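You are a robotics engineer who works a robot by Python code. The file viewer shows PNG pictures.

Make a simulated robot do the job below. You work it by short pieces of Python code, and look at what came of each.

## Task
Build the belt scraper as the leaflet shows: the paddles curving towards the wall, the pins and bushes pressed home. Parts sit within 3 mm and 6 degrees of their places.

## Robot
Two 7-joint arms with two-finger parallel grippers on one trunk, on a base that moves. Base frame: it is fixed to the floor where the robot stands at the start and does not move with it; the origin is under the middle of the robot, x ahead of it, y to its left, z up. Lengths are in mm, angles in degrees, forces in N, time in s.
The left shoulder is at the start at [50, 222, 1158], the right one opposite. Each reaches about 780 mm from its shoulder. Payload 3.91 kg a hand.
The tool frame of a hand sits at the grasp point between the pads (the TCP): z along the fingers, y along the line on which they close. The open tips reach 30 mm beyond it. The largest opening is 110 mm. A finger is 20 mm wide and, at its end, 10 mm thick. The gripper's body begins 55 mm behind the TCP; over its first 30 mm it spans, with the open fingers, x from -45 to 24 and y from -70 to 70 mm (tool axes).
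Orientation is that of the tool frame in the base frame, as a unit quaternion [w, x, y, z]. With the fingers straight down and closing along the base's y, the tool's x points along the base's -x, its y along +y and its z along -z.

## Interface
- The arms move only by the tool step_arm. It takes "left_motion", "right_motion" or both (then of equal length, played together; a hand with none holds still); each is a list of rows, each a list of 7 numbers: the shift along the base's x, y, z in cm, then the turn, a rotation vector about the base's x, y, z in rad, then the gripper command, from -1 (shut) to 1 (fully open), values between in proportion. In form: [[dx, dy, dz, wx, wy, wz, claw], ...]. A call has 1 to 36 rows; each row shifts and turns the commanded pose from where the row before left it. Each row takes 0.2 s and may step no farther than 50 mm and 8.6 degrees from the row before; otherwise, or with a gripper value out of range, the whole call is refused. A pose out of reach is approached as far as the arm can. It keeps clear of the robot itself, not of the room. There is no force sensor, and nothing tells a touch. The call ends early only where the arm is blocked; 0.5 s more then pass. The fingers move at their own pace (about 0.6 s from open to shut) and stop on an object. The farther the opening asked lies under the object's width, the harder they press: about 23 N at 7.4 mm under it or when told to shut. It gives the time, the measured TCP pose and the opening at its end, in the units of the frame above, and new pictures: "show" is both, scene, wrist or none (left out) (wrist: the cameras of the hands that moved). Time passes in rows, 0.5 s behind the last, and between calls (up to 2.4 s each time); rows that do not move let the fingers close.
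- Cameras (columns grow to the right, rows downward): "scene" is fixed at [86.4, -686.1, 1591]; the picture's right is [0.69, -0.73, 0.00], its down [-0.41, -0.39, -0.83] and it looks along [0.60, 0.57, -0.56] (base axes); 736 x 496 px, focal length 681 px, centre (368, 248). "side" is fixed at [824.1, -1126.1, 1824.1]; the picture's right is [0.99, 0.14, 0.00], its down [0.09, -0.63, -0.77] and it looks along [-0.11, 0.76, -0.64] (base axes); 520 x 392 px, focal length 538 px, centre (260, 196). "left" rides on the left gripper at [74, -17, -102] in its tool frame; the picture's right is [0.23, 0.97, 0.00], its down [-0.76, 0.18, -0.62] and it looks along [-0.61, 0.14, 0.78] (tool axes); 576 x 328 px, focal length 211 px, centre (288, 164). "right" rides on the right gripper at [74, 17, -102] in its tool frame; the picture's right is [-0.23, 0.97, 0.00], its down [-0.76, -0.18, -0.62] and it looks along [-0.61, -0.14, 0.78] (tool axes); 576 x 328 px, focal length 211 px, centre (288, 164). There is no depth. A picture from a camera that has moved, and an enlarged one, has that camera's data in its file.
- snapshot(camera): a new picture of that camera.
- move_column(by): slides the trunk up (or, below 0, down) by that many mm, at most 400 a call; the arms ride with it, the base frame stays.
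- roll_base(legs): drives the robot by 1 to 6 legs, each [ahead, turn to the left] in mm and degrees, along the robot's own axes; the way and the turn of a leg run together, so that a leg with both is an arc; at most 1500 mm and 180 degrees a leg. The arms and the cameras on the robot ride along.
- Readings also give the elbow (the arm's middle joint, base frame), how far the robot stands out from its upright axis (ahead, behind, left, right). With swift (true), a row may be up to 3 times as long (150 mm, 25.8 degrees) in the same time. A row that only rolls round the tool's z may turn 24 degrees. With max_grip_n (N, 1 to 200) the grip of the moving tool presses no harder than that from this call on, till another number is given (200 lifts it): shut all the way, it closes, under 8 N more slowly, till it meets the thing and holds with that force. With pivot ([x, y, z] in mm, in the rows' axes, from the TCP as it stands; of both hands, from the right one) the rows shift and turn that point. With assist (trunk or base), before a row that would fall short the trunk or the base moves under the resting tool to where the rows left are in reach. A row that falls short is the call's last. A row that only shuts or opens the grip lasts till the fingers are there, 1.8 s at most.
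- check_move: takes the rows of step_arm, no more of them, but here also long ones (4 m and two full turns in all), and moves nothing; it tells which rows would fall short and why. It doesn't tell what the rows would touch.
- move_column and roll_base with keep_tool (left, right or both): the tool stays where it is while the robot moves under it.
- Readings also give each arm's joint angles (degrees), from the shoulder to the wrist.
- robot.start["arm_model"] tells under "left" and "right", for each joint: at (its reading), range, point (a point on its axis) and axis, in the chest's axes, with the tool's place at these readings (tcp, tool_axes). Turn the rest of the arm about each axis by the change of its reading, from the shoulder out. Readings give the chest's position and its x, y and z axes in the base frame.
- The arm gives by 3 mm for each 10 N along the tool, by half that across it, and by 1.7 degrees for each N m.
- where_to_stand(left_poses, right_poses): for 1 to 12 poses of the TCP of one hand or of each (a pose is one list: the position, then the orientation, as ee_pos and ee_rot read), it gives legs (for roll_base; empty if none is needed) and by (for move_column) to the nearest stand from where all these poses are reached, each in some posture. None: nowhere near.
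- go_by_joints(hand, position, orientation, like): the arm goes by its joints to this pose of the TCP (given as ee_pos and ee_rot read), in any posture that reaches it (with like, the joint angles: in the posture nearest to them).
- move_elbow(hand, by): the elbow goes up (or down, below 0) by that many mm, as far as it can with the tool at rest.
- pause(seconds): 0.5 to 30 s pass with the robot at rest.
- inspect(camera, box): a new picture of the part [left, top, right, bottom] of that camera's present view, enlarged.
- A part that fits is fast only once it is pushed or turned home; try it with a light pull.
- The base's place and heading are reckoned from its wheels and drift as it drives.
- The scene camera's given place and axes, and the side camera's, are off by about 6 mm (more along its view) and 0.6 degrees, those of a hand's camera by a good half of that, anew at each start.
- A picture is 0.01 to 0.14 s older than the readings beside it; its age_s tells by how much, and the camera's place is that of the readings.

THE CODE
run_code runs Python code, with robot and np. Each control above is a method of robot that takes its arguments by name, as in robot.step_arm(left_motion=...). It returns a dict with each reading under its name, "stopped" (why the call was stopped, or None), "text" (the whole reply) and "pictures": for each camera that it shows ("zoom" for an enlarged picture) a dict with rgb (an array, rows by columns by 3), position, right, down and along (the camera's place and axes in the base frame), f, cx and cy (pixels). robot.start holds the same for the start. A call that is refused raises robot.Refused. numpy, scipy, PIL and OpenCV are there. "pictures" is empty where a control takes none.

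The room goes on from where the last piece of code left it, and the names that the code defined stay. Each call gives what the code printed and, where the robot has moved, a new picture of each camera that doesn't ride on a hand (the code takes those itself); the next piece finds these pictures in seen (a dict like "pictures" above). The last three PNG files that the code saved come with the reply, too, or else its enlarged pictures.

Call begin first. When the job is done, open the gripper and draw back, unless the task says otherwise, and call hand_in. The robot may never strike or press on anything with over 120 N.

Request:
begin()

```text
The code runs in /workdir/runs/start0.
t: 0.0
left_ee_pos: [442.6, 43.4, 1179.6]
left_ee_rot: [0.0, -0.001, 1.0, -0.001]
left_grip_width: 109.7
left_joint angles: [112.6, 16.0, -81.2, 78.0, 109.1, -108.4, 67.0]
left_elbow: [315.4, 286.1, 1272.8]
right_ee_pos: [279.9, -195.0, 1194.2]
right_ee_rot: [0.0, 0.0, 1.0, 0.0]
right_grip_width: 109.9
right_joint angles: [-7.9, 136.6, 44.8, 120.9, -35.5, 87.6, -127.6]
right_elbow: [96.3, -414.9, 1381.6]
trunk travel left (down, up): [-400.0, 82.0]
robot x, y, heading: [2.3, 1.5, 0.1]
stands out: [487.0, 293.0, 351.0, 488.0]
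chest position: [0.1, 1.2, 1158.0]
chest axes: [[1.0, 0.0, 0.0], [0.0, 1.0, 0.0], [0.0, 0.0, 1.0]]
at 0 s; pictures: scene, side
```

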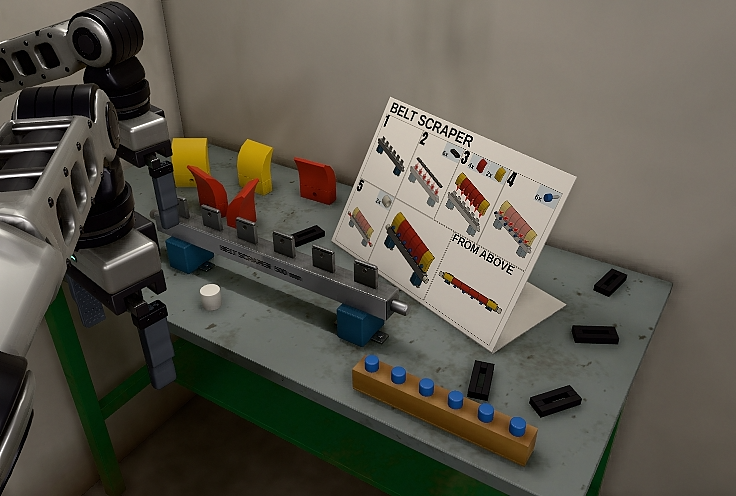

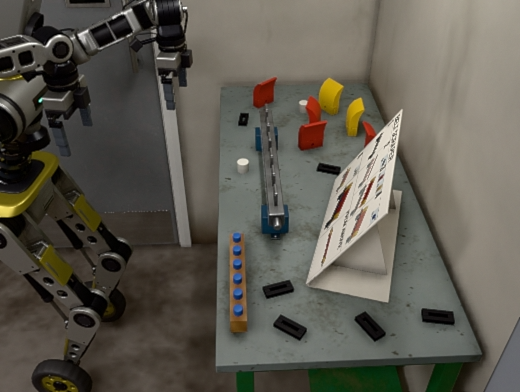

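```python
from PIL import Image
import json
def save(p,name):
    Image.fromarray(p['rgb']).save(name)
r=robot.inspect(camera='scene',box=[330,90,590,350])
print(r['text'])
save(r['pictures']['zoom'],'a.png')
r=robot.inspect(camera='scene',box=[370,110,480,220])
save(r['pictures']['zoom'],'b.png')
r=robot.inspect(camera='scene',box=[440,150,560,260])
save(r['pictures']['zoom'],'c.png')
print(robot.start.keys())
print(robot.start['arm_model'])
```

```text
1.91 times; it has an f, cx and cy of its own
dict_keys(['stopped', 'text', 't', 'left_ee_pos', 'left_ee_rot', 'left_grip_width', 'left_joint angles', 'left_elbow', 'right_ee_pos', 'right_ee_rot', 'right_grip_width', 'right_joint angles', 'right_elbow', 'trunk travel left (down, up)', 'robot x, y, heading', 'stands out', 'chest position', 'chest axes', 'pictures', 'arm_model'])
{'left': {'at': [112.58, 16.02, -81.23, 78.03, 109.09, -108.41, 66.96], 'range': [[-66.0, 170.0], [-23.0, 147.0], [-147.0, 147.0], [2.0, 144.0], [-164.0, 164.0], [-115.0, 115.0], [-172.0, 172.0]], 'point': [[50.0, 157.8, 0.0], [50.0, 222.2, 0.0], [129.2, 246.9, 32.9], [318.0, 285.4, 114.7], [368.9, 214.4, 150.1], [442.0, 43.6, 212.2], [442.1, 43.5, 157.2]], 'axis': [[0.0, -1.0, 0.0], [-0.384, 0.0, 0.9234], [-0.8875, -0.276, -0.369], [0.4183, -0.1465, -0.8964], [-0.3732, 0.872, -0.3167], [-0.9193, -0.3935, 0.0001], [-0.0003, 0.0009, 1.0]], 'slides': [False, False, False, False, False, False, False], 'tcp': [442.1, 43.4, 22.2], 'tool_axes': [[-1.0, -0.0023, -0.0003], [-0.0023, 1.0, -0.0009], [0.0003, -0.0009, -1.0]]}, 'right': {'at': [-7.85, 136.62, 44.77, 120.89, -35.5, 87.58, -127.58], 'range': [[-66.0, 170.0], [-23.0, 147.0], [-147.0, 147.0], [2.0, 144.0], [-164.0, 164.0], [-115.0, 115.0], [-172.0, 172.0]], 'point': [[50.0, -157.8, 0.0], [50.0,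 -222.2, 0.0], [58.9, -283.6, 64.3], [94.9, -416.4, 221.9], [160.7, -350.0, 234.3], [280.0, -194.9, 226.2], [280.1, -194.9, 171.2]], 'axis': [[0.0, -1.0, 0.0], [-0.9906, 0.0, 0.1366], [0.0993, -0.6869, 0.72], [-0.631, 0.516, 0.5793], [0.6093, 0.7919, -0.0417], [-0.7926, 0.6097, -0.0011], [0.0012, -0.0002, -1.0]], 'slides': [False, False, False, False, False, False, False], 'tcp': [280.2, -194.9, 36.2], 'tool_axes': [[-1.0, -0.0002, -0.0012], [-0.0002, 1.0, -0.0002], [0.0012, -0.0002, -1.0]]}}
at 0 s; pictures: a.png, b.png, c.png
```

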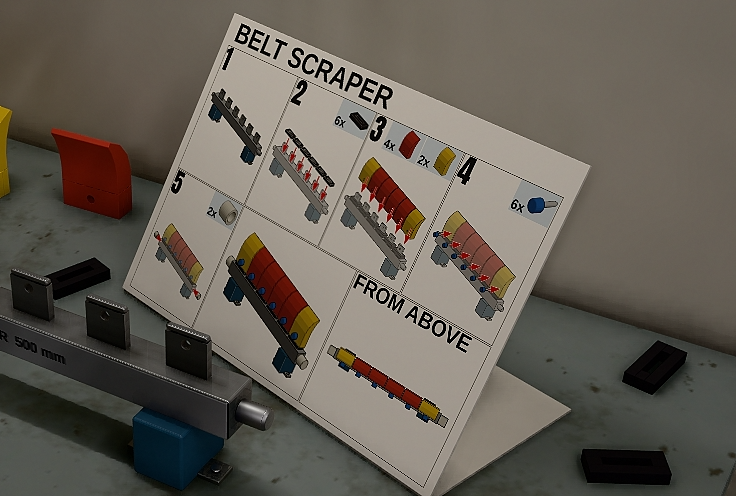

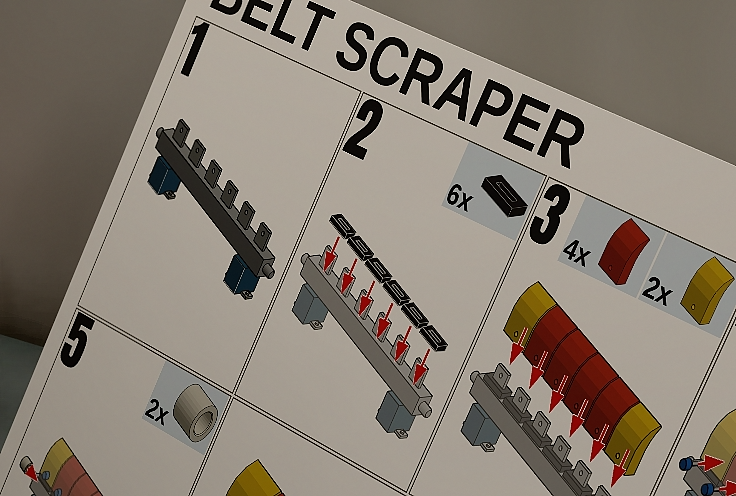

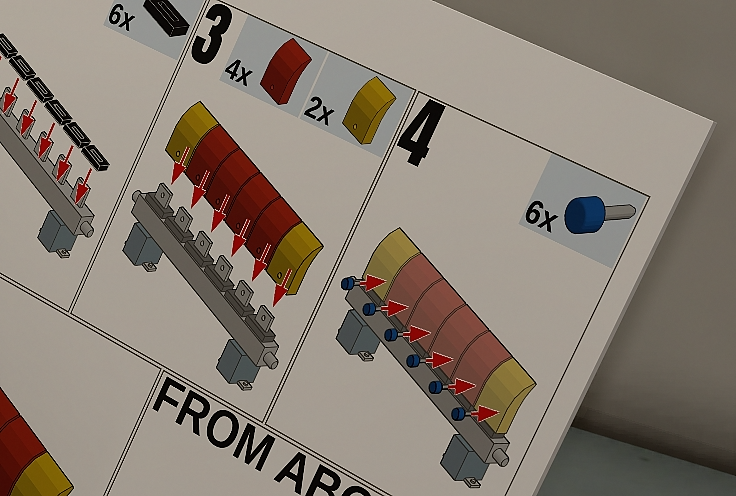

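```python
def zoom(cam,box,name):
    r=robot.inspect(camera=cam,box=box)
    p=r['pictures']['zoom']; save(p,name); return p
zoom('scene',[335,175,450,300],'a.png')
zoom('scene',[415,230,525,340],'b.png')
zoom('scene',[140,125,360,290],'c.png')
import time
```

```text
at 0 s; pictures: a.png, b.png, c.png
```

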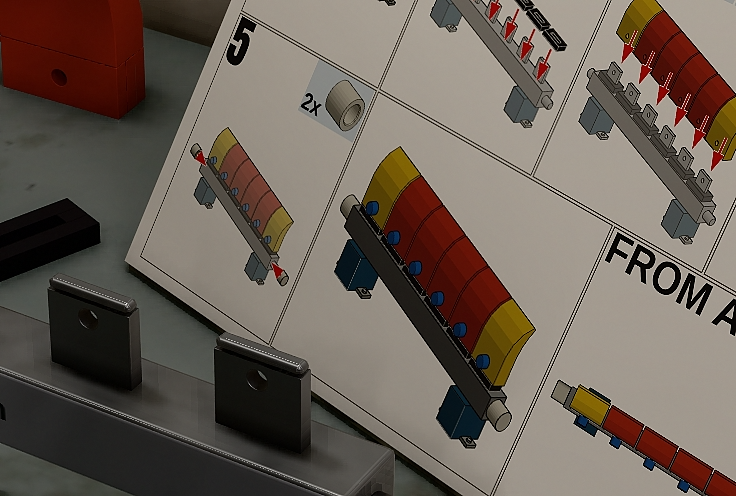

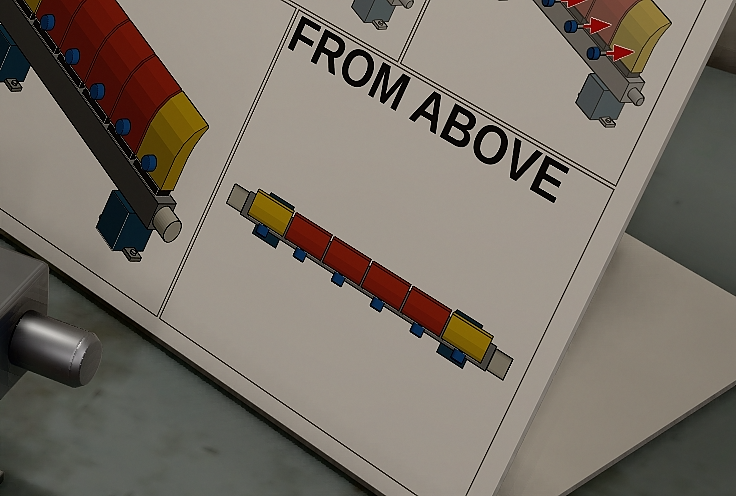

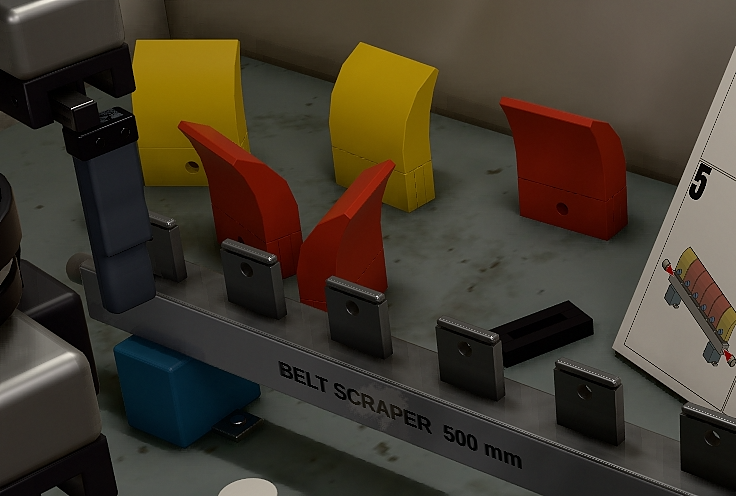

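```python
zoom('side',[215,70,385,190],'a.png')
zoom('side',[200,190,470,370],'b.png')
r=robot.snapshot(camera='left'); save(r['pictures']['left'],'c.png'); print(r['text'])
```

```text
taken
at 0 s; pictures: a.png, b.png, c.png
```

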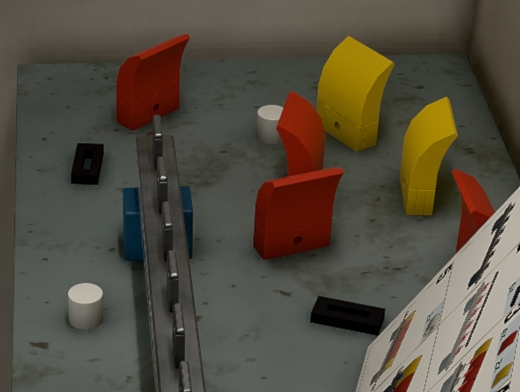

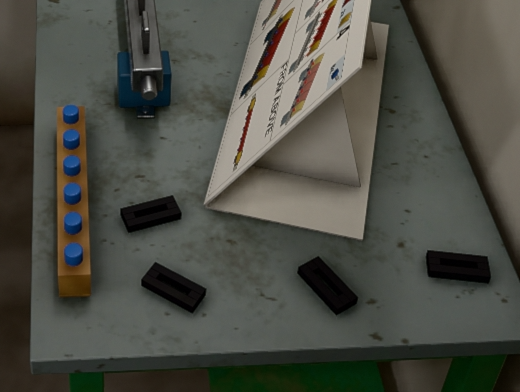

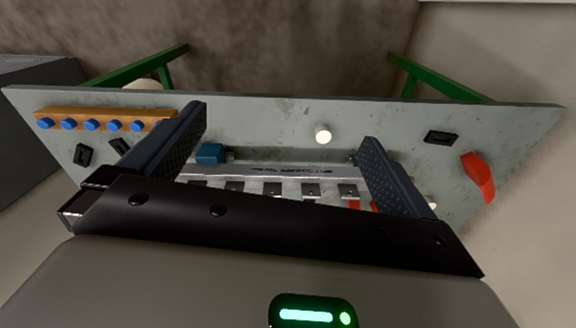

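```python
lib = r'''
import numpy as np, cv2
from PIL import Image, ImageDraw
from scipy.spatial.transform import Rotation as Rot
def save(p,name,scale=1):
    a=p['rgb'] if isinstance(p,dict) else p
    im=Image.fromarray(a)
    if scale!=1: im=im.resize((int(im.width*scale),int(im.height*scale)),Image.BICUBIC)
    im.save(name)
def camR(p):
    return np.array([p['right'],p['down'],p['along']],float)
def ray(p,u,v):
    d=np.array([(u-p['cx'])/p['f'],(v-p['cy'])/p['f'],1.0])@camR(p)
    return np.array(p['position'],float),d/np.linalg.norm(d)
def onz(p,u,v,z):
    o,d=ray(p,u,v); return o+d*(z-o[2])/d[2]
def onplane(p,u,v,pt,n):
    o,d=ray(p,u,v); n=np.array(n,float); return o+d*((np.array(pt)-o)@n)/(d@n)
def proj(p,X):
    c=(np.asarray(X,float)-np.array(p['position']))@camR(p).T
    return np.stack([p['cx']+p['f']*c[...,0]/c[...,2],p['cy']+p['f']*c[...,1]/c[...,2]],-1)
def tri(*obs):
    A=np.zeros((3,3));b=np.zeros(3);rs=[]
    for p,u,v in obs:
        o,d=ray(p,u,v);M=np.eye(3)-np.outer(d,d);A+=M;b+=M@o;rs.append((o,M))
    X=np.linalg.solve(A,b)
    return X,[round(float(np.linalg.norm(M@(X-o))),1) for o,M in rs]
def q2R(q): return Rot.from_quat([q[1],q[2],q[3],q[0]]).as_matrix()
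def R2q(R):
    q=Rot.from_matrix(R).as_quat(); return [float(q[3]),float(q[0]),float(q[1]),float(q[2])]
'''
open('lib.py','w').write(lib); exec(lib)
np.set_printoptions(precision=1,suppress=True,linewidth=150)
def zoom(cam,box,name=None):
    r=robot.inspect(camera=cam,box=[int(b) for b in box])
    p=r['pictures']['zoom']
    if name: save(p,name)
    return p
S0=robot.start['pictures']['scene']; D0=robot.start['pictures']['side']
for k in S0: 
    if k!='rgb': print(k,S0[k],D0[k])
pairs={'bush1top':((210,289),(242.5,162)),'pin1':((372,359),(237,236)),'pin6':((518,422),(239,308)),
'sp1':((481,380),(278,289)),'sp2':((555,400),(291,326)),'sp3':((595,333),(370,325)),'sp4':((611,281),(438,316)),'sp5':((308,234),(329,168)),
'tabcorner':((672,281),(481,355)),'stubend':((404,309),(275,237))}
for k,(a,b) in pairs.items():
    print(k,*tri((S0,*a),(D0,*b)))
```

```text
position [  86.4 -686.1 1591. ] [  824.1 -1126.1  1824.1]
right [ 0.7 -0.7  0. ] [1.  0.1 0. ]
down [-0.4 -0.4 -0.8] [ 0.1 -0.6 -0.8]
along [ 0.6  0.6 -0.6] [-0.1  0.8 -0.6]
f 681.4 538.5
cx 368.0 260.0
cy 248.0 196.0
age_s 0.018 0.025
bush1top [587.4 170.2 859.9] [7.0, 7.0]
pin1 [ 631.3 -178.3  888.7] [6.5, 6.5]
pin6 [ 674.  -403.3  892.8] [7.2, 7.2]
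sp1 [ 747.8 -296.6  842.9] [7.6, 7.6]
sp2 [ 787.7 -399.9  844.8] [8.3, 8.3]
sp3 [ 960.1 -373.2  846.7] [7.1, 7.1]
sp4 [1111.8 -325.4  844.9] [6.7, 6.7]
sp5 [848.1 202.2 838.6] [8.7, 8.7]
tabcorner [1193.8 -407.1  837.9] [3.1, 3.1]
stubend [ 728.5 -163.3  901.6] [6.9, 6.9]
at 0 s; pictures: none, as the robot has not moved
```

```python
zt=832
for k,uv in {'near-right':(216,364),'far-right':(481,355),'near-left':(221,86),'far-left':(369,82),'beamR':(275,236),'sp6':(243,119),'red0':(263,105),'bush2':(303,109),'leaf1':(307,284),'leaf2':(388,300),'leaf3':(402,192)}.items():
    print(k,onz(D0,*uv,zt))
for k,uv in {'leafL':(333,241),'leafR':(492,351),'leafB':(566,304),'edge1':(175,325),'edge2':(400,435),'pinblk':(352,387),'pinblk2':(525,465)}.items():
    print(k,onz(S0,*uv,zt))
print('leaf top',tri((S0,577,177),(D0,391,172)),tri((S0,390,96),(D0,402,109)))
z1=zoom('scene',[150,180,290,300],'a.png')
z2=zoom('scene',[290,230,430,360],'b.png')
z3=zoom('side',[235,95,315,245],'c.png')
```

```text
near-right [ 642.9 -498.8  832. ]
far-right [1197.6 -399.   832. ]
near-left [417.2 697.4 832. ]
far-left [980.4 809.1 832. ]
beamR [720.1 -97.4 832. ]
sp6 [540.1 471.9 832. ]
red0 [596.3 577.3 832. ]
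bush2 [742.4 569.2 832. ]
leaf1 [ 816.2 -252.3  832. ]
leaf2 [1007.7 -275.1  832. ]
leaf3 [1065.2  137.7  832. ]
leafL [863.7 141.4 832. ]
leafR [ 816.4 -274.2  832. ]
leafB [1005.4 -299.9  832. ]
edge1 [501.9 153.3 832. ]
edge2 [ 585.2 -278.6  832. ]
pinblk [ 604.8 -164.9  832. ]
pinblk2 [ 662.  -434.6  832. ]
leaf top (array([ 952.6, -276.8, 1147.5]), [46.1, 46.1]) (array([1020.3,  137.5, 1098.6]), [6.0, 6.0])
at 0 s; pictures: a.png, b.png, c.png
```

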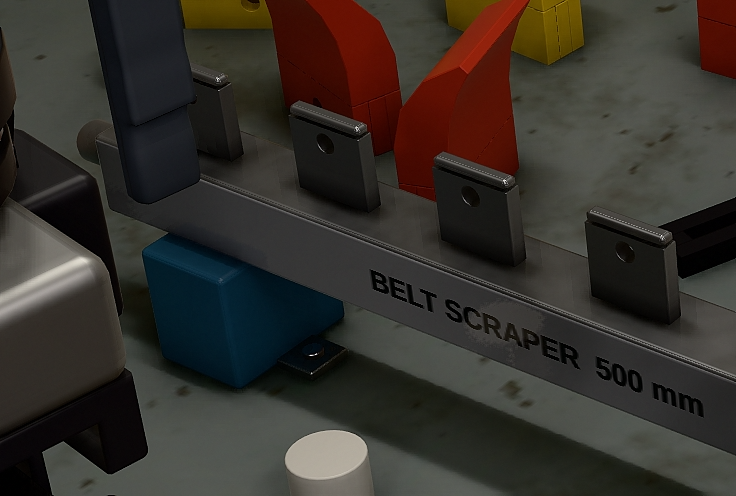

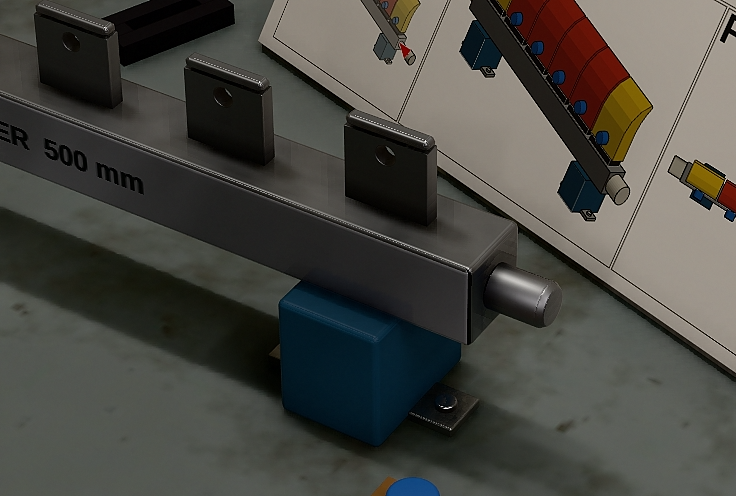

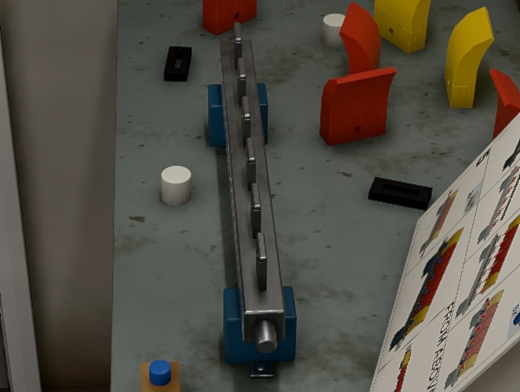

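```python
z1=zoom('side',[0,120,260,392],'a.png')
z2=zoom('side',[0,0,220,165],'b.png')
z3=zoom('scene',[0,250,370,496],'c.png')
Rdown=np.array([[-1,0,0],[0,1,0],[0,0,-1.]]).T
for P in ([1112,-325,850],[960,-373,850],[700,0,930]):
    r=robot.where_to_stand(right_poses=[P+R2q(Rdown)])
    print(r['text'])
for uv in [(65,377),(112,300)]:
    print(onz(D0,*uv,100))
```

```text
legs: [[0.0, -9.5], [456.2, 0.0], [0.0, 69.5]]
by: -200.0
legs: [[0.0, -18.4], [474.3, 0.0], [0.0, 18.4]]
by: -200.0
legs: [[0.0, 18.4], [237.2, 0.0], [0.0, -18.4]]
by: 0.0
[ -14.3 -162.8  100. ]
[ 30.  196.7 100. ]
at 0 s; pictures: scene, side, a.png, b.png, c.png
```

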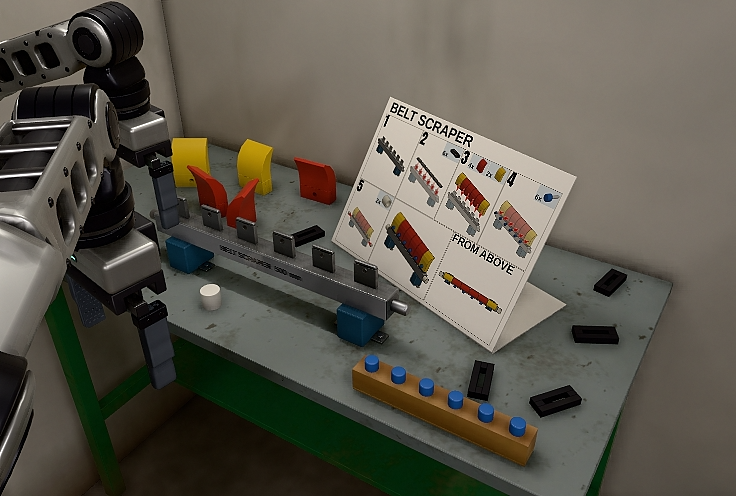

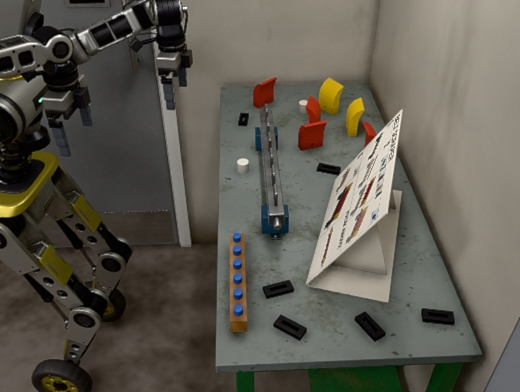

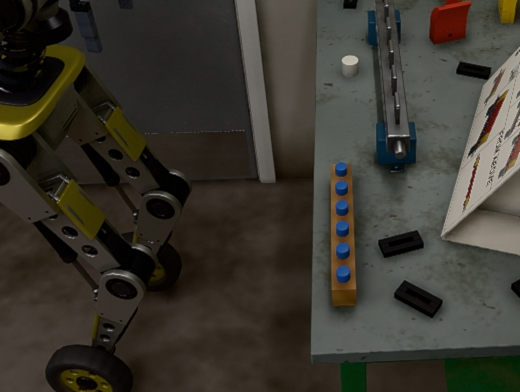

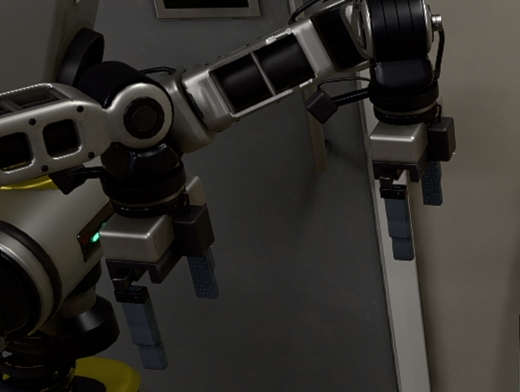

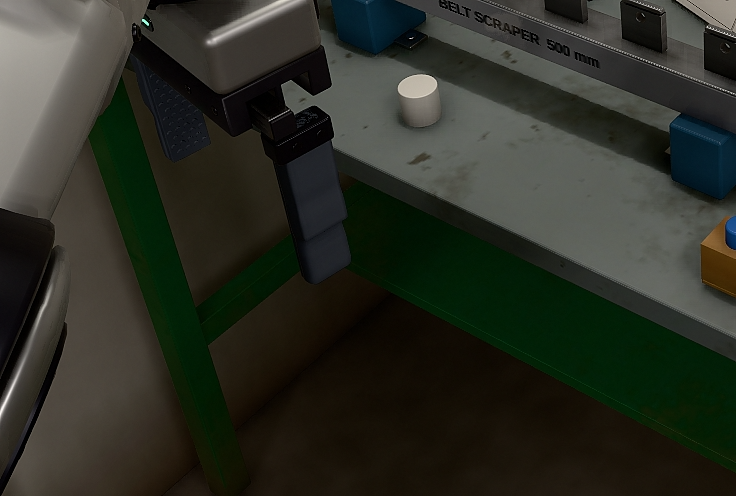

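```python
lib2 = r'''
st={}
def upd(r):
    for k,v in r.items():
        if k not in('pictures','text'): st[k]=v
    return r
grip={'left':1.0,'right':1.0}
def pose(h): return np.array(st[h+'_ee_pos'],float),q2R(st[h+'_ee_rot'])
def snap(cam,name=None,scale=1):
    r=robot.snapshot(camera=cam); p=r['pictures'][cam]
    if name: save(p,name,scale)
    return p
def Rz(a): return Rot.from_euler('z',a,degrees=True).as_matrix()
def Ry(a): return Rot.from_euler('y',a,degrees=True).as_matrix()
def Rx(a): return Rot.from_euler('x',a,degrees=True).as_matrix()
Rdown=np.diag([-1.,1,-1])
def mkrows(p0,R0,p1,R1,g,step=40,astep=7.5):
    d=np.array(p1,float)-p0; w=Rot.from_matrix(R1@R0.T).as_rotvec()
    n=int(max(1,np.ceil(np.linalg.norm(d)/step),np.ceil(np.degrees(np.linalg.norm(w))/astep)))
    return [[float(x) for x in list(d/n/10)+list(w/n)+[g]] for i in range(n)]
def pathrows(h,wps,step=40,astep=7.5,g=None):
    p,R=pose(h); rows=[]
    g=grip[h] if g is None else g
    for p1,R1 in wps:
        p1=p if p1 is None else np.array(p1,float); R1=R if R1 is None else R1
        rows+=mkrows(p,R,p1,R1,g,step,astep); p,R=p1,R1
    return rows,p,R
def stat(h):
    p,R=pose(h)
    return f"{h} p={p} z={np.round(R[:,2],2).tolist()} x={np.round(R[:,0],2).tolist()} w={st[h+'_grip_width']} j={st[h+'_joint angles']} elb={st[h+'_elbow']} chest={st['chest position']}"
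'''
open('lib2.py','w').write(lib2); exec(lib2)
upd(robot.start)
r=robot.snapshot(camera='left'); print(r.keys())
zoom('left',[0,0,576,200],'a.png')
snap('right','b.png',2)
print(onplane(D0,121,282,[0,-180,0],[0,1,0]),onplane(D0,48,165,[0,0,0],[0,1,0]),onplane(D0,58,160,[0,100,0],[0,1,0]))
```

```text
dict_keys(['stopped', 'text', 'taken', 'pictures'])
[ 297.9 -180.   675.9] [ 65.2   0.  927.7] [ 35.7 100.  870.6]
at 0 s; pictures: a.png, b.png
```

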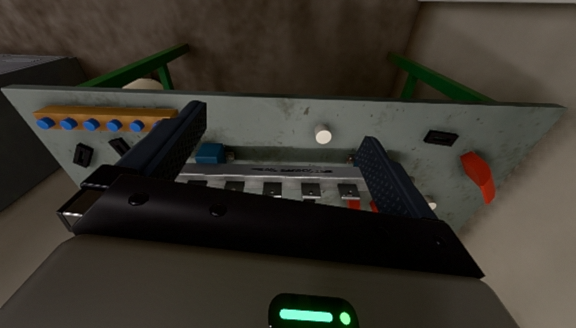

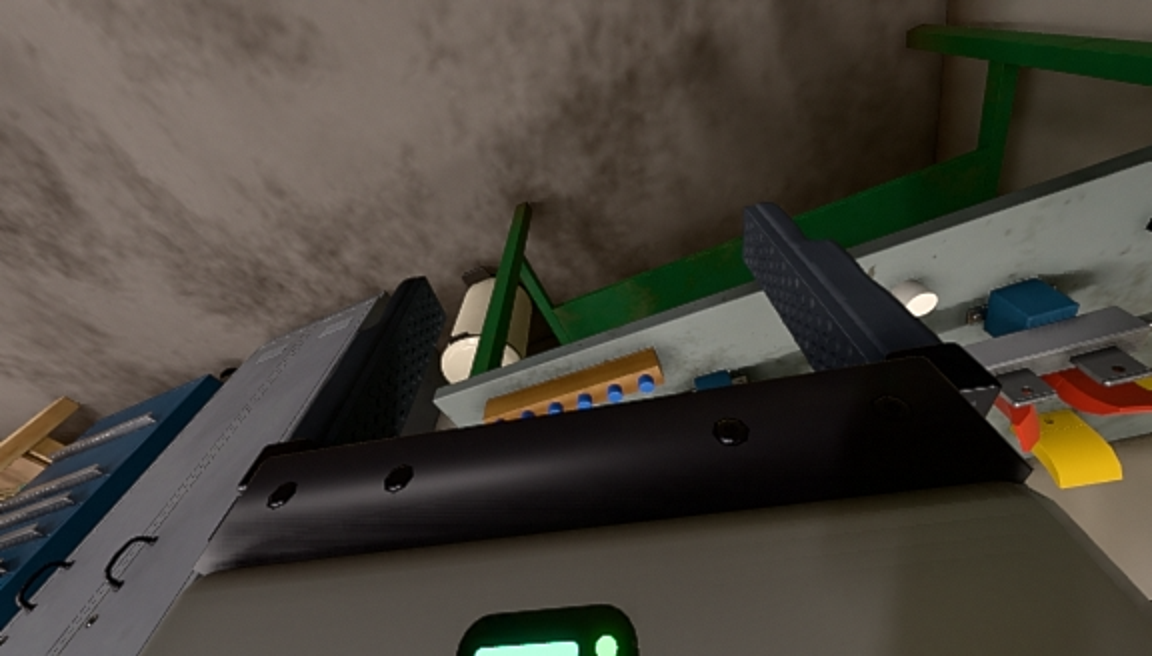

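```python
r=upd(robot.roll_base(legs=[[0,10.6],[300,0]])); print(r['text'])
```

```text
t: 3.1
left_ee_pos: [729.5, 178.2, 1181.6]
left_ee_rot: [0.001, -0.094, 0.996, 0.0]
left_grip_width: 109.7
left_joint angles: [112.6, 16.1, -81.2, 78.1, 109.1, -108.4, 67.0]
left_elbow: [563.6, 393.8, 1272.5]
right_ee_pos: [614.3, -85.2, 1194.1]
right_ee_rot: [0.002, -0.092, 0.996, 0.0]
right_grip_width: 109.9
right_joint angles: [-7.9, 136.7, 44.8, 120.9, -35.5, 87.6, -127.5]
right_elbow: [474.5, -339.7, 1380.4]
trunk travel left (down, up): [-400.0, 82.0]
robot x, y, heading: [305.6, 51.6, 10.7]
stands out: [487.0, 293.0, 351.0, 488.0]
chest position: [303.2, 55.8, 1158.6]
chest axes: [[0.9829, 0.1842, -0.0002], [-0.1842, 0.9829, 0.0], [0.0002, 0.0, 1.0]]
at 3 s; pictures: scene, side
```

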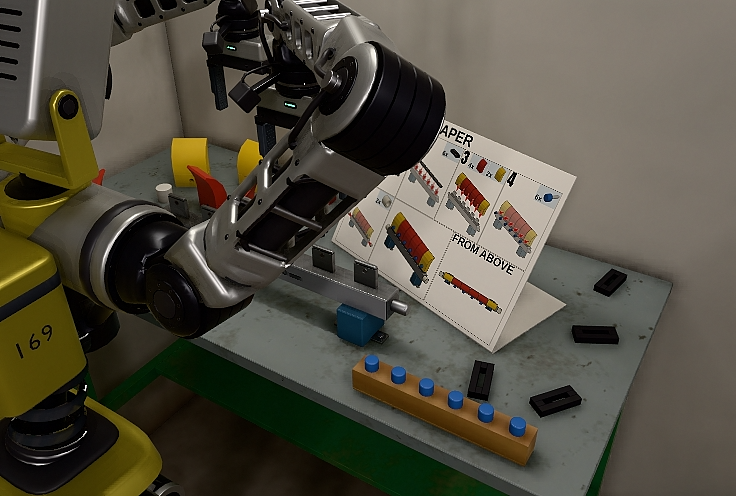

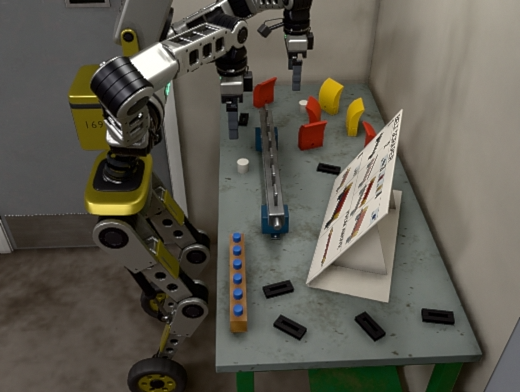

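```python
lib3 = r'''
from scipy.optimize import least_squares
AM=robot.start['arm_model']
def fk(h,q,full=False):
    m=AM[h]; R=np.eye(3); t=np.zeros(3); pts=[]
    for i in range(7):
        a=np.array(m['axis'][i]); a=a/np.linalg.norm(a); c=np.array(m['point'][i])
        pts.append(R@c+t)
        Ri=Rot.from_rotvec(a*np.radians(q[i]-m['at'][i])).as_matrix()
        t=R@(c-Ri@c)+t; R=R@Ri
    p=R@np.array(m['tcp'])+t; Rt=R@np.array(m['tool_axes']).T
    return (p,Rt,np.array(pts)) if full else (p,Rt)
def chest():
    return np.array(st['chest position'],float),np.array(st['chest axes'],float).T
def ik(h,p,R,q0,ch=None,wreg=0.02):
    c,C=chest() if ch is None else ch
    pc=C.T@(np.array(p)-c); Rc=C.T@R
    rg=np.array(AM[h]['range']); q0=np.clip(np.array(q0,float),rg[:,0]+2.01,rg[:,1]-2.01)
    def f(q):
        a,B=fk(h,q)
        return np.r_[a-pc,Rot.from_matrix(B@Rc.T).as_rotvec()*300,wreg*(q-q0)]
    s=least_squares(f,q0,bounds=(rg[:,0]+2,rg[:,1]-2),max_nfev=60)
    return s.x,float(np.linalg.norm(s.fun[:6]))
def margin(h,q):
    rg=np.array(AM[h]['range']); return float(np.min(np.minimum(q-rg[:,0],rg[:,1]-q)))
def iks(h,p,R,n=25,ch=None,seed=0):
    rng=np.random.default_rng(seed); rg=np.array(AM[h]['range']); out=[]
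    c,C=chest() if ch is None else ch
    for i in range(n):
        q,e=ik(h,p,R,rng.uniform(rg[:,0],rg[:,1]),ch,wreg=0.002)
        if e<1.5: out.append((margin(h,q),q,C@fk(h,q,True)[2][3]+c))
    out.sort(key=lambda x:-x[0]); return out
TH=10.7; T0=np.zeros(3)
def W(u,v=None,z=None):
    a=np.array(u if v is None else [u,v,z],float); return a@Rz(TH).T+T0
def U(p): return (np.array(p,float)-T0)@Rz(TH)
def WR(R): return Rz(TH)@R
def UR(R): return Rz(TH).T@R
def tool(yaw=0,tilt=0,roll=0):
    # table frame; yaw 0: camera on the robot's side. tilt>0: fingers swing away from the camera's side
    return Rz(yaw)@Ry(-tilt)@Rx(roll)@Rdown
def ustat(h):
    p,R=pose(h); R=UR(R)
    return f"{h} uvz={U(p)} z={np.round(R[:,2],3).tolist()} x={np.round(R[:,0],3).tolist()} w={st[h+'_grip_width']} j={st[h+'_joint angles']} elb={U(st[h+'_elbow'])} chest={U(st['chest position'])}"
def check(h,wps,step=40,astep=7.5):
    wps=[(None if p is None else W(p),None if R is None else WR(R)) for p,R in wps]
    rows,p,R=pathrows(h,wps,step,astep)
    if len(rows)>36: rows,p,R=pathrows(h,wps,1000,170)
    return robot.check_move(**{h+'_motion':rows})
def run(h,rows,**kw):
    for i in range(0,len(rows),36):
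        r=upd(robot.step_arm(**{h+'_motion':rows[i:i+36]},**kw))
        if r['stopped']:
            print('STOPPED',r['stopped']); return r
    return r
def go(h,wps,step=40,astep=7.5,g=None,quiet=False,**kw):
    if g is not None: grip[h]=g
    wps=[(None if p is None else W(p),None if R is None else WR(R)) for p,R in wps]
    rows,p,R=pathrows(h,wps,step,astep)
    r=run(h,rows,**kw)
    p2,R2=pose(h)
    e=np.linalg.norm(p2-p); ea=np.degrees(np.linalg.norm(Rot.from_matrix(R2@R.T).as_rotvec()))
    if not quiet: print(ustat(h),'err %.1f %.1f'%(e,ea))
    if r['stopped'] or e>8 or ea>3: raise RuntimeError('move short: %s %.1f %.1f\n%s'%(r['stopped'],e,ea,r['text']))
    return r
def setgrip(h,mm,**kw):
    g=float(np.clip(mm/55.-1,-1,1)); grip[h]=g
    r=upd(robot.step_arm(**{h+'_motion':[[0,0,0,0,0,0,g]]},**kw)); print(h,'width',st[h+'_grip_width']); return r
'''
open('lib3.py','w').write(lib3); exec(lib3)
for h in('left','right'):
    c,C=chest(); p,R=fk(h,st[h+'_joint angles']); print(C@p+c,pose(h)[0]); print(ustat(h))
for h,s in (('left',1),('right',-1)):
  for yaw in (0,90,-90,180):
    o=iks(h,W(685,s*200,980),WR(tool(yaw)),n=16)
    print(h,yaw)
    for m,q,e in o[:5]: print('  ',round(m),q,U(e))
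```

```text
[ 729.6  180.2 1181. ] [ 729.5  178.2 1181.6]
left uvz=[ 749.9   39.7 1181.6] z=[0.002, -0.0, -1.0] x=[-1.0, -0.001, -0.002] w=109.7 j=[112.6, 16.1, -81.2, 78.1, 109.1, -108.4, 67.0] elb=[ 626.9  282.3 1272.5] chest=[ 308.3   -1.5 1158.6]
[ 614.4  -84.  1194.5] [ 614.3  -85.2 1194.1]
right uvz=[ 587.8 -197.8 1194.1] z=[0.004, -0.0, -1.0] x=[-1.0, 0.003, -0.004] w=109.9 j=[-7.9, 136.7, 44.8, 120.9, -35.5, 87.6, -127.5] elb=[ 403.2 -421.9 1380.4] chest=[ 308.3   -1.5 1158.6]
left 0
   24 [  96.    54.9  -94.6  120.   -86.9   88.5 -115. ] [ 545.4  452.5 1176.5]
   16 [ 79.1  54.  -74.8 120.1  87.6 -98.6  65.1] [ 546.8  450.  1127.6]
   13 [  74.3   53.1  -69.2  120.   -94.1  101.7 -115.1] [ 547.3  447.1 1113. ]
   9 [ -46.9  138.4   39.8  120.   -69.5   60.7 -121. ] [ 538.2  408.5 1305.1]
   9 [  67.5   51.2  -61.   120.1   83.2 -106.4   64.4] [ 547.6  441.3 1090.9]
left 90
   16 [ 78.4  53.9 -74.  120.  -92.7  99.1 -24.9] [ 547.   449.6 1125.5]
   12 [ 72.3  52.6 -66.8 120.  -94.9 103.  -25.2] [ 547.4  445.7 1106.7]
   11 [-50.3 135.6  44.3 120.  -72.1  64.2 -29.6] [ 539.3  418.5 1289.8]
   8 [ 132.5   42.1 -139.4  120.   -69.9   61.3  -30.7] [ 538.3  410.4 1302.4]
   6 [-44.6 140.6  36.6 120.  -67.2  58.  -32.2] [ 537.2  400.2 1316.2]
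left -90
   11 [-49.5 136.3  43.2 120.1 -71.5  63.4 150.1] [ 539.   416.2 1293.5]
   8 [-58.1 131.   54.3 120.1 -76.9  71.2 152.5] [ 541.4  434.2 1258.4]
   4 [  62.    48.9  -54.2  120.1   80.6 -110.7  -26.2] [ 547.8  434.1 1071.1]
   2 [ 136.5   38.2 -145.   120.   -66.    56.6  147.1] [ 536.7  395.5 1321.9]
   2 [-40.9 145.   31.1 120.1 -62.7  53.  145. ] [ 535.4  382.6 1336.1]
left 180
   13 [-51.9 134.5  46.5 120.1 -73.3  65.8  61. ] [ 539.8  422.5 1282.8]
   12 [-51.6 134.7  46.1 120.1 -73.1  65.5  60.9] [ 539.7  421.9 1284. ]
   12 [ 72.7  52.7 -67.3 120.  -94.7 102.7  64.8] [ 547.4  446.1 1108.1]
   6 [  64.3   50.   -57.1  120.1   81.8 -108.8 -115.9] [ 547.7  437.5 1079.7]
   2 [ 136.5   38.2 -145.   120.1  -66.    56.6   57.1] [ 536.7  395.6 1321.9]
right 0
   24 [ 93.   54.2 -91.2 119.9  92.2 -90.2  65.5] [ 547.5 -453.8 1168.2]
   24 [  92.5   54.3  -90.5  119.9  -88.    90.5 -114.5] [ 547.5 -453.9 1166.6]
   13 [  74.7   52.4  -69.6  119.9  -94.1  101.6 -114.7] [ 549.  -448.3 1113.3]
   8 [  67.7   50.4  -61.2  119.9   83.1 -106.5   64.8] [ 549.4 -442.1 1090.5]
   7 [ -46.2  140.1   38.7  119.9  -68.2   59.2 -121.2] [ 539.  -405.3 1311. ]
right 90
   10 [-49.8 137.   43.7 119.9 -71.3  63.2 150.5] [ 540.5 -416.8 1294.2]
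   8 [-58.4 131.8  54.7 119.9 -76.8  71.1 152.9] [ 543.  -435.  1259.2]
   4 [  62.1   48.   -54.2  119.9   80.4 -111.   -25.8] [ 549.6 -434.4 1070. ]
   2 [-41.8 145.   32.4 119.9 -63.2  53.6 145.8] [ 536.8 -386.  1333.7]
   2 [ 136.4   37.2 -145.   119.9  -65.4   56.   147.2] [ 537.8 -394.6 1324.3]
right -90
   16 [ 78.3  53.1 -73.9 119.9 -92.8  99.2 -24.5] [ 548.7 -450.5 1124.7]
   15 [ 126.7   45.4 -131.8  119.9  -73.8   66.6  -28.3] [ 541.5 -425.6 1279.2]
   12 [ 73.   52.  -67.6 119.9 -94.8 102.8 -24.8] [ 549.1 -447.1 1107.9]
   10 [-50.3 136.6  44.3 119.9 -71.7  63.7 -29.3] [ 540.5 -418.3 1292. ]
   7 [-46.3 139.9  39.  119.9 -68.4  59.4 -31.1] [ 539.  -406.  1310.1]
right 180
   14 [ 75.4  52.5 -70.5 119.9 -93.9 101.1  65.4] [ 549.  -448.8 1115.7]
   12 [-52.  135.4  46.6 119.9 -73.   65.4  61.3] [ 541.2 -422.6 1284.5]
   11 [-51.2 136.   45.5 119.9 -72.4  64.6  61. ] [ 540.9 -420.7 1287.9]
   6 [  64.9   49.3  -57.7  119.9   81.8 -108.7 -115.4] [ 549.5 -438.6 1080.5]
   2 [ 136.4   37.2 -145.   119.9  -65.5   56.    57.2] [ 537.7 -394.7 1324.2]
at 3 s; pictures: none, as the robot has not moved
```

```python
go('left',[((680,250,1120),tool(0,0))])
o=iks('right',W(640,-260,1170),WR(tool(0)),n=30)
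for m,q,e in o[:8]: print('  ',round(m),q,U(e))
q,e=ik('right',W(640,-260,1170),WR(tool(0)),[110,50,-100,120,100,-95,65]); print(q,e)
try:
    r=upd(robot.go_by_joints(hand='right',position=W(640,-260,1170).tolist(),orientation=R2q(WR(tool(0))),like=[float(x) for x in q])); print(r['text'])
except robot.Refused as e: print('refused',e)
snap('left','a.png',2); snap('right','b.png',2)
```

```text
left uvz=[ 680.7  248.6 1116.1] z=[0.004, -0.002, -1.0] x=[-1.0, 0.001, -0.004] w=109.7 j=[114.5, 60.2, -89.5, 113.1, 110.2, -104.8, 55.6] elb=[ 509.6  470.2 1224.9] chest=[ 308.2   -2.5 1157.1] err 4.2 0.3
   20 [-20.8 125.1  48.6 114.8 129.2 -94.7  47.4] [ 434.9 -459.8 1323.7]
   19 [ -15.7  128.1   41.6  114.8  -48.3   91.4 -135.5] [ 424.4 -451.  1339.7]
   19 [-15.6 128.2  41.4 114.8 131.8 -91.3  44.4] [ 424.1 -450.6 1340.3]
   15 [ -29.5  121.6   59.9  114.8  -54.1   99.6 -128.9] [ 450.3 -469.3 1300.6]
   15 [-10.7 132.3  34.3 114.8 135.  -87.4  40.8] [ 412.5 -437.6 1358.8]
   10 [ -42.2  119.    75.4  114.8  122.5 -105.4   55.2] [ 469.3 -475.9 1273.1]
   2 [ 120.    61.6  -83.2  114.8  118.7 -113.    59.9] [ 493.8 -477.4 1238.7]
   2 [  -2.2  145.    18.9  114.8  -34.6   78.  -150.6] [ 386.1 -390.2 1403.6]
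[ 124.6   61.8  -88.7  114.8  119.6 -111.    58.7] 0.003126041531308155
t: 10.2
left_ee_pos: [622.8, 370.6, 1116.3]
left_ee_rot: [0.001, -0.094, 0.996, 0.0]
left_grip_width: 109.7
left_joint angles: [113.9, 60.1, -88.8, 113.0, 110.0, -105.1, 55.9]
left_elbow: [415.7, 554.0, 1225.7]
right_ee_pos: [675.9, -137.2, 1170.5]
right_ee_rot: [0.002, -0.093, 0.996, -0.001]
right_grip_width: 109.9
right_joint angles: [125.3, 61.7, -89.6, 115.0, 119.7, -110.6, 58.7]
right_elbow: [567.9, -381.6, 1246.2]
trunk travel left (down, up): [-400.0, 82.0]
robot x, y, heading: [306.1, 51.7, 10.7]
stands out: [420.0, 293.0, 532.0, 537.0]
chest position: [303.2, 54.8, 1157.6]
chest axes: [[0.9829, 0.1841, 0.0], [-0.1841, 0.9829, 0.0001], [0.0001, -0.0001, 1.0]]
at 10 s; pictures: scene, side, a.png, b.png
```

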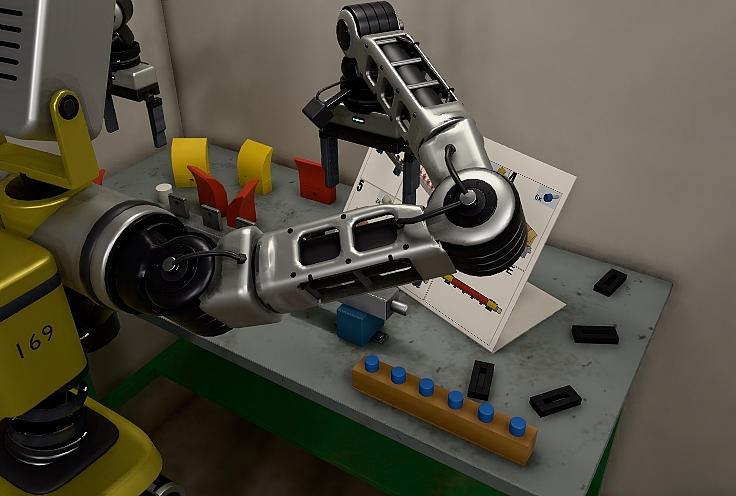

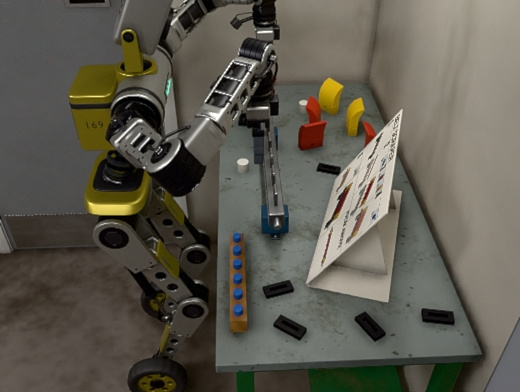

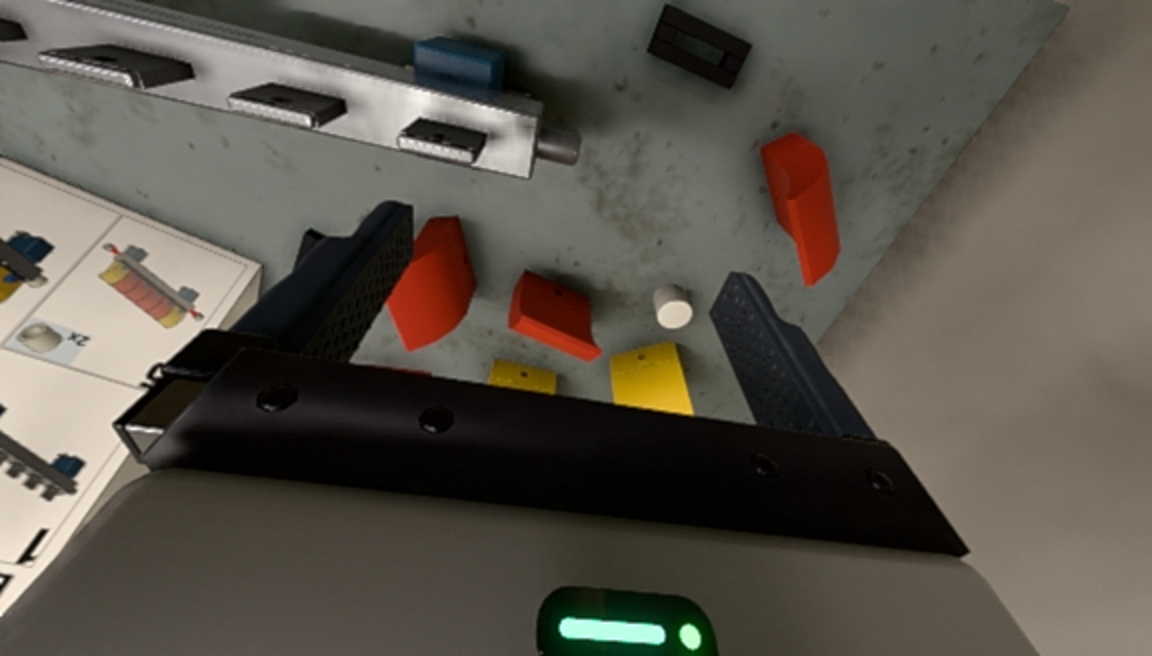

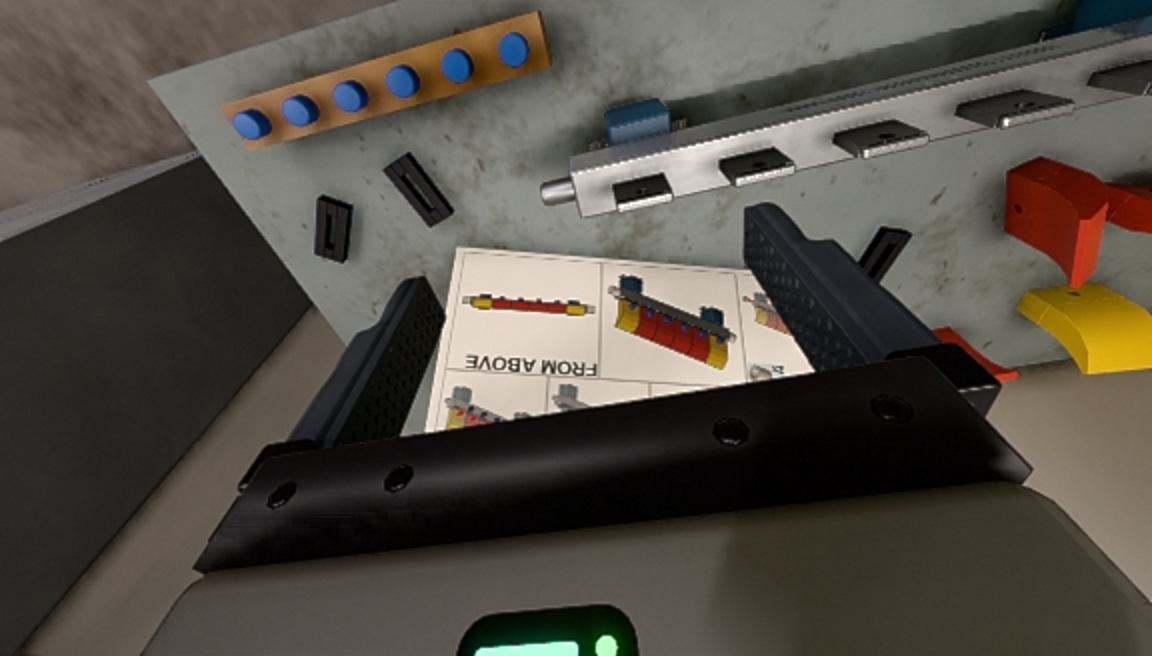

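```python
lib4 = r'''
import time, pickle
def hires(cam,k=3,box=None):
    # mosaic of enlarged pictures, as one picture with its own f, cx, cy
    base=snap(cam); H,Wd=base['rgb'].shape[:2]
    if box is None: box=[0,0,Wd,int(H*2/3)]
    tw,th=Wd//k,H//k
    x0,y0,x1,y1=[int(b) for b in box]
    x0=max(0,x0);y0=max(0,y0);x1=min(Wd,x1);y1=min(H,y1)
    out=np.zeros(((y1-y0)*k,(x1-x0)*k,3),np.uint8)
    f=base['f']*k; cx=(base['cx']-x0)*k; cy=(base['cy']-y0)*k
    nx=int(np.ceil((x1-x0)/tw)); ny=int(np.ceil((y1-y0)/th))
    for j in range(ny):
        for i in range(nx):
            a=min(x0+i*tw,Wd-tw); b=min(y0+j*th,H-th)
            z=zoom(cam,[a,b,a+tw,b+th])
            s=f/z['f']
            # continuous pixel coordinates: pixel index i has its centre at i+0.5
            M=np.array([[s,0,cx-s*z['cx']+0.5*s-0.5],[0,s,cy-s*z['cy']+0.5*s-0.5]])
            w=cv2.warpAffine(z['rgb'],M,(out.shape[1],out.shape[0]),flags=cv2.INTER_LINEAR,borderMode=cv2.BORDER_REPLICATE)
            m=cv2.warpAffine(np.ones(z['rgb'].shape[:2],np.uint8),M,(out.shape[1],out.shape[0]),flags=cv2.INTER_NEAREST)>0
            out[m]=w[m]
    p=dict(base); p.update(rgb=out,f=f,cx=cx,cy=cy,cam=cam)
    if cam in('left','right'): p['tp'],p['tR']=pose(cam)
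    return p
'''
open('lib4.py','w').write(lib4); exec(lib4)
t=time.time()
z=zoom('left',[192,0,384,109]); print(z['rgb'].shape,z['f'],z['cx'],z['cy'],time.time()-t)
b=snap('left'); print(b['f'],b['cx'],b['cy'],repr(b['position']),b['right'].tolist() if hasattr(b['right'],'tolist') else b['right'])
t=time.time()
V=[]
V.append(hires('left')); save(V[-1],'a.png'); print(time.time()-t)
V.append(hires('right')); save(V[-1],'b.png')
for p in V:
    print(p['tR'].T@(p['position']-p['tp']), np.round(camR(p)@p['tR'],4).tolist())
```

```text
(328, 576, 3) 631.9 288.0 492.0 0.40145206451416016
210.6 288.0 164.0 array([ 554.6,  340.1, 1218.4]) [-0.4049, 0.9143, -0.0013]
2.7591590881347656
[  72.5  -17.2 -102.2] [[0.2267, 0.9739, 0.0007], [-0.7616, 0.1778, -0.6232], [-0.607, 0.1408, 0.7821]]
[  71.1   16.5 -100.2] [[-0.227, 0.9739, 0.0004], [-0.7629, -0.1777, -0.6217], [-0.6054, -0.1414, 0.7832]]
at 10 s; pictures: a.png, b.png
```

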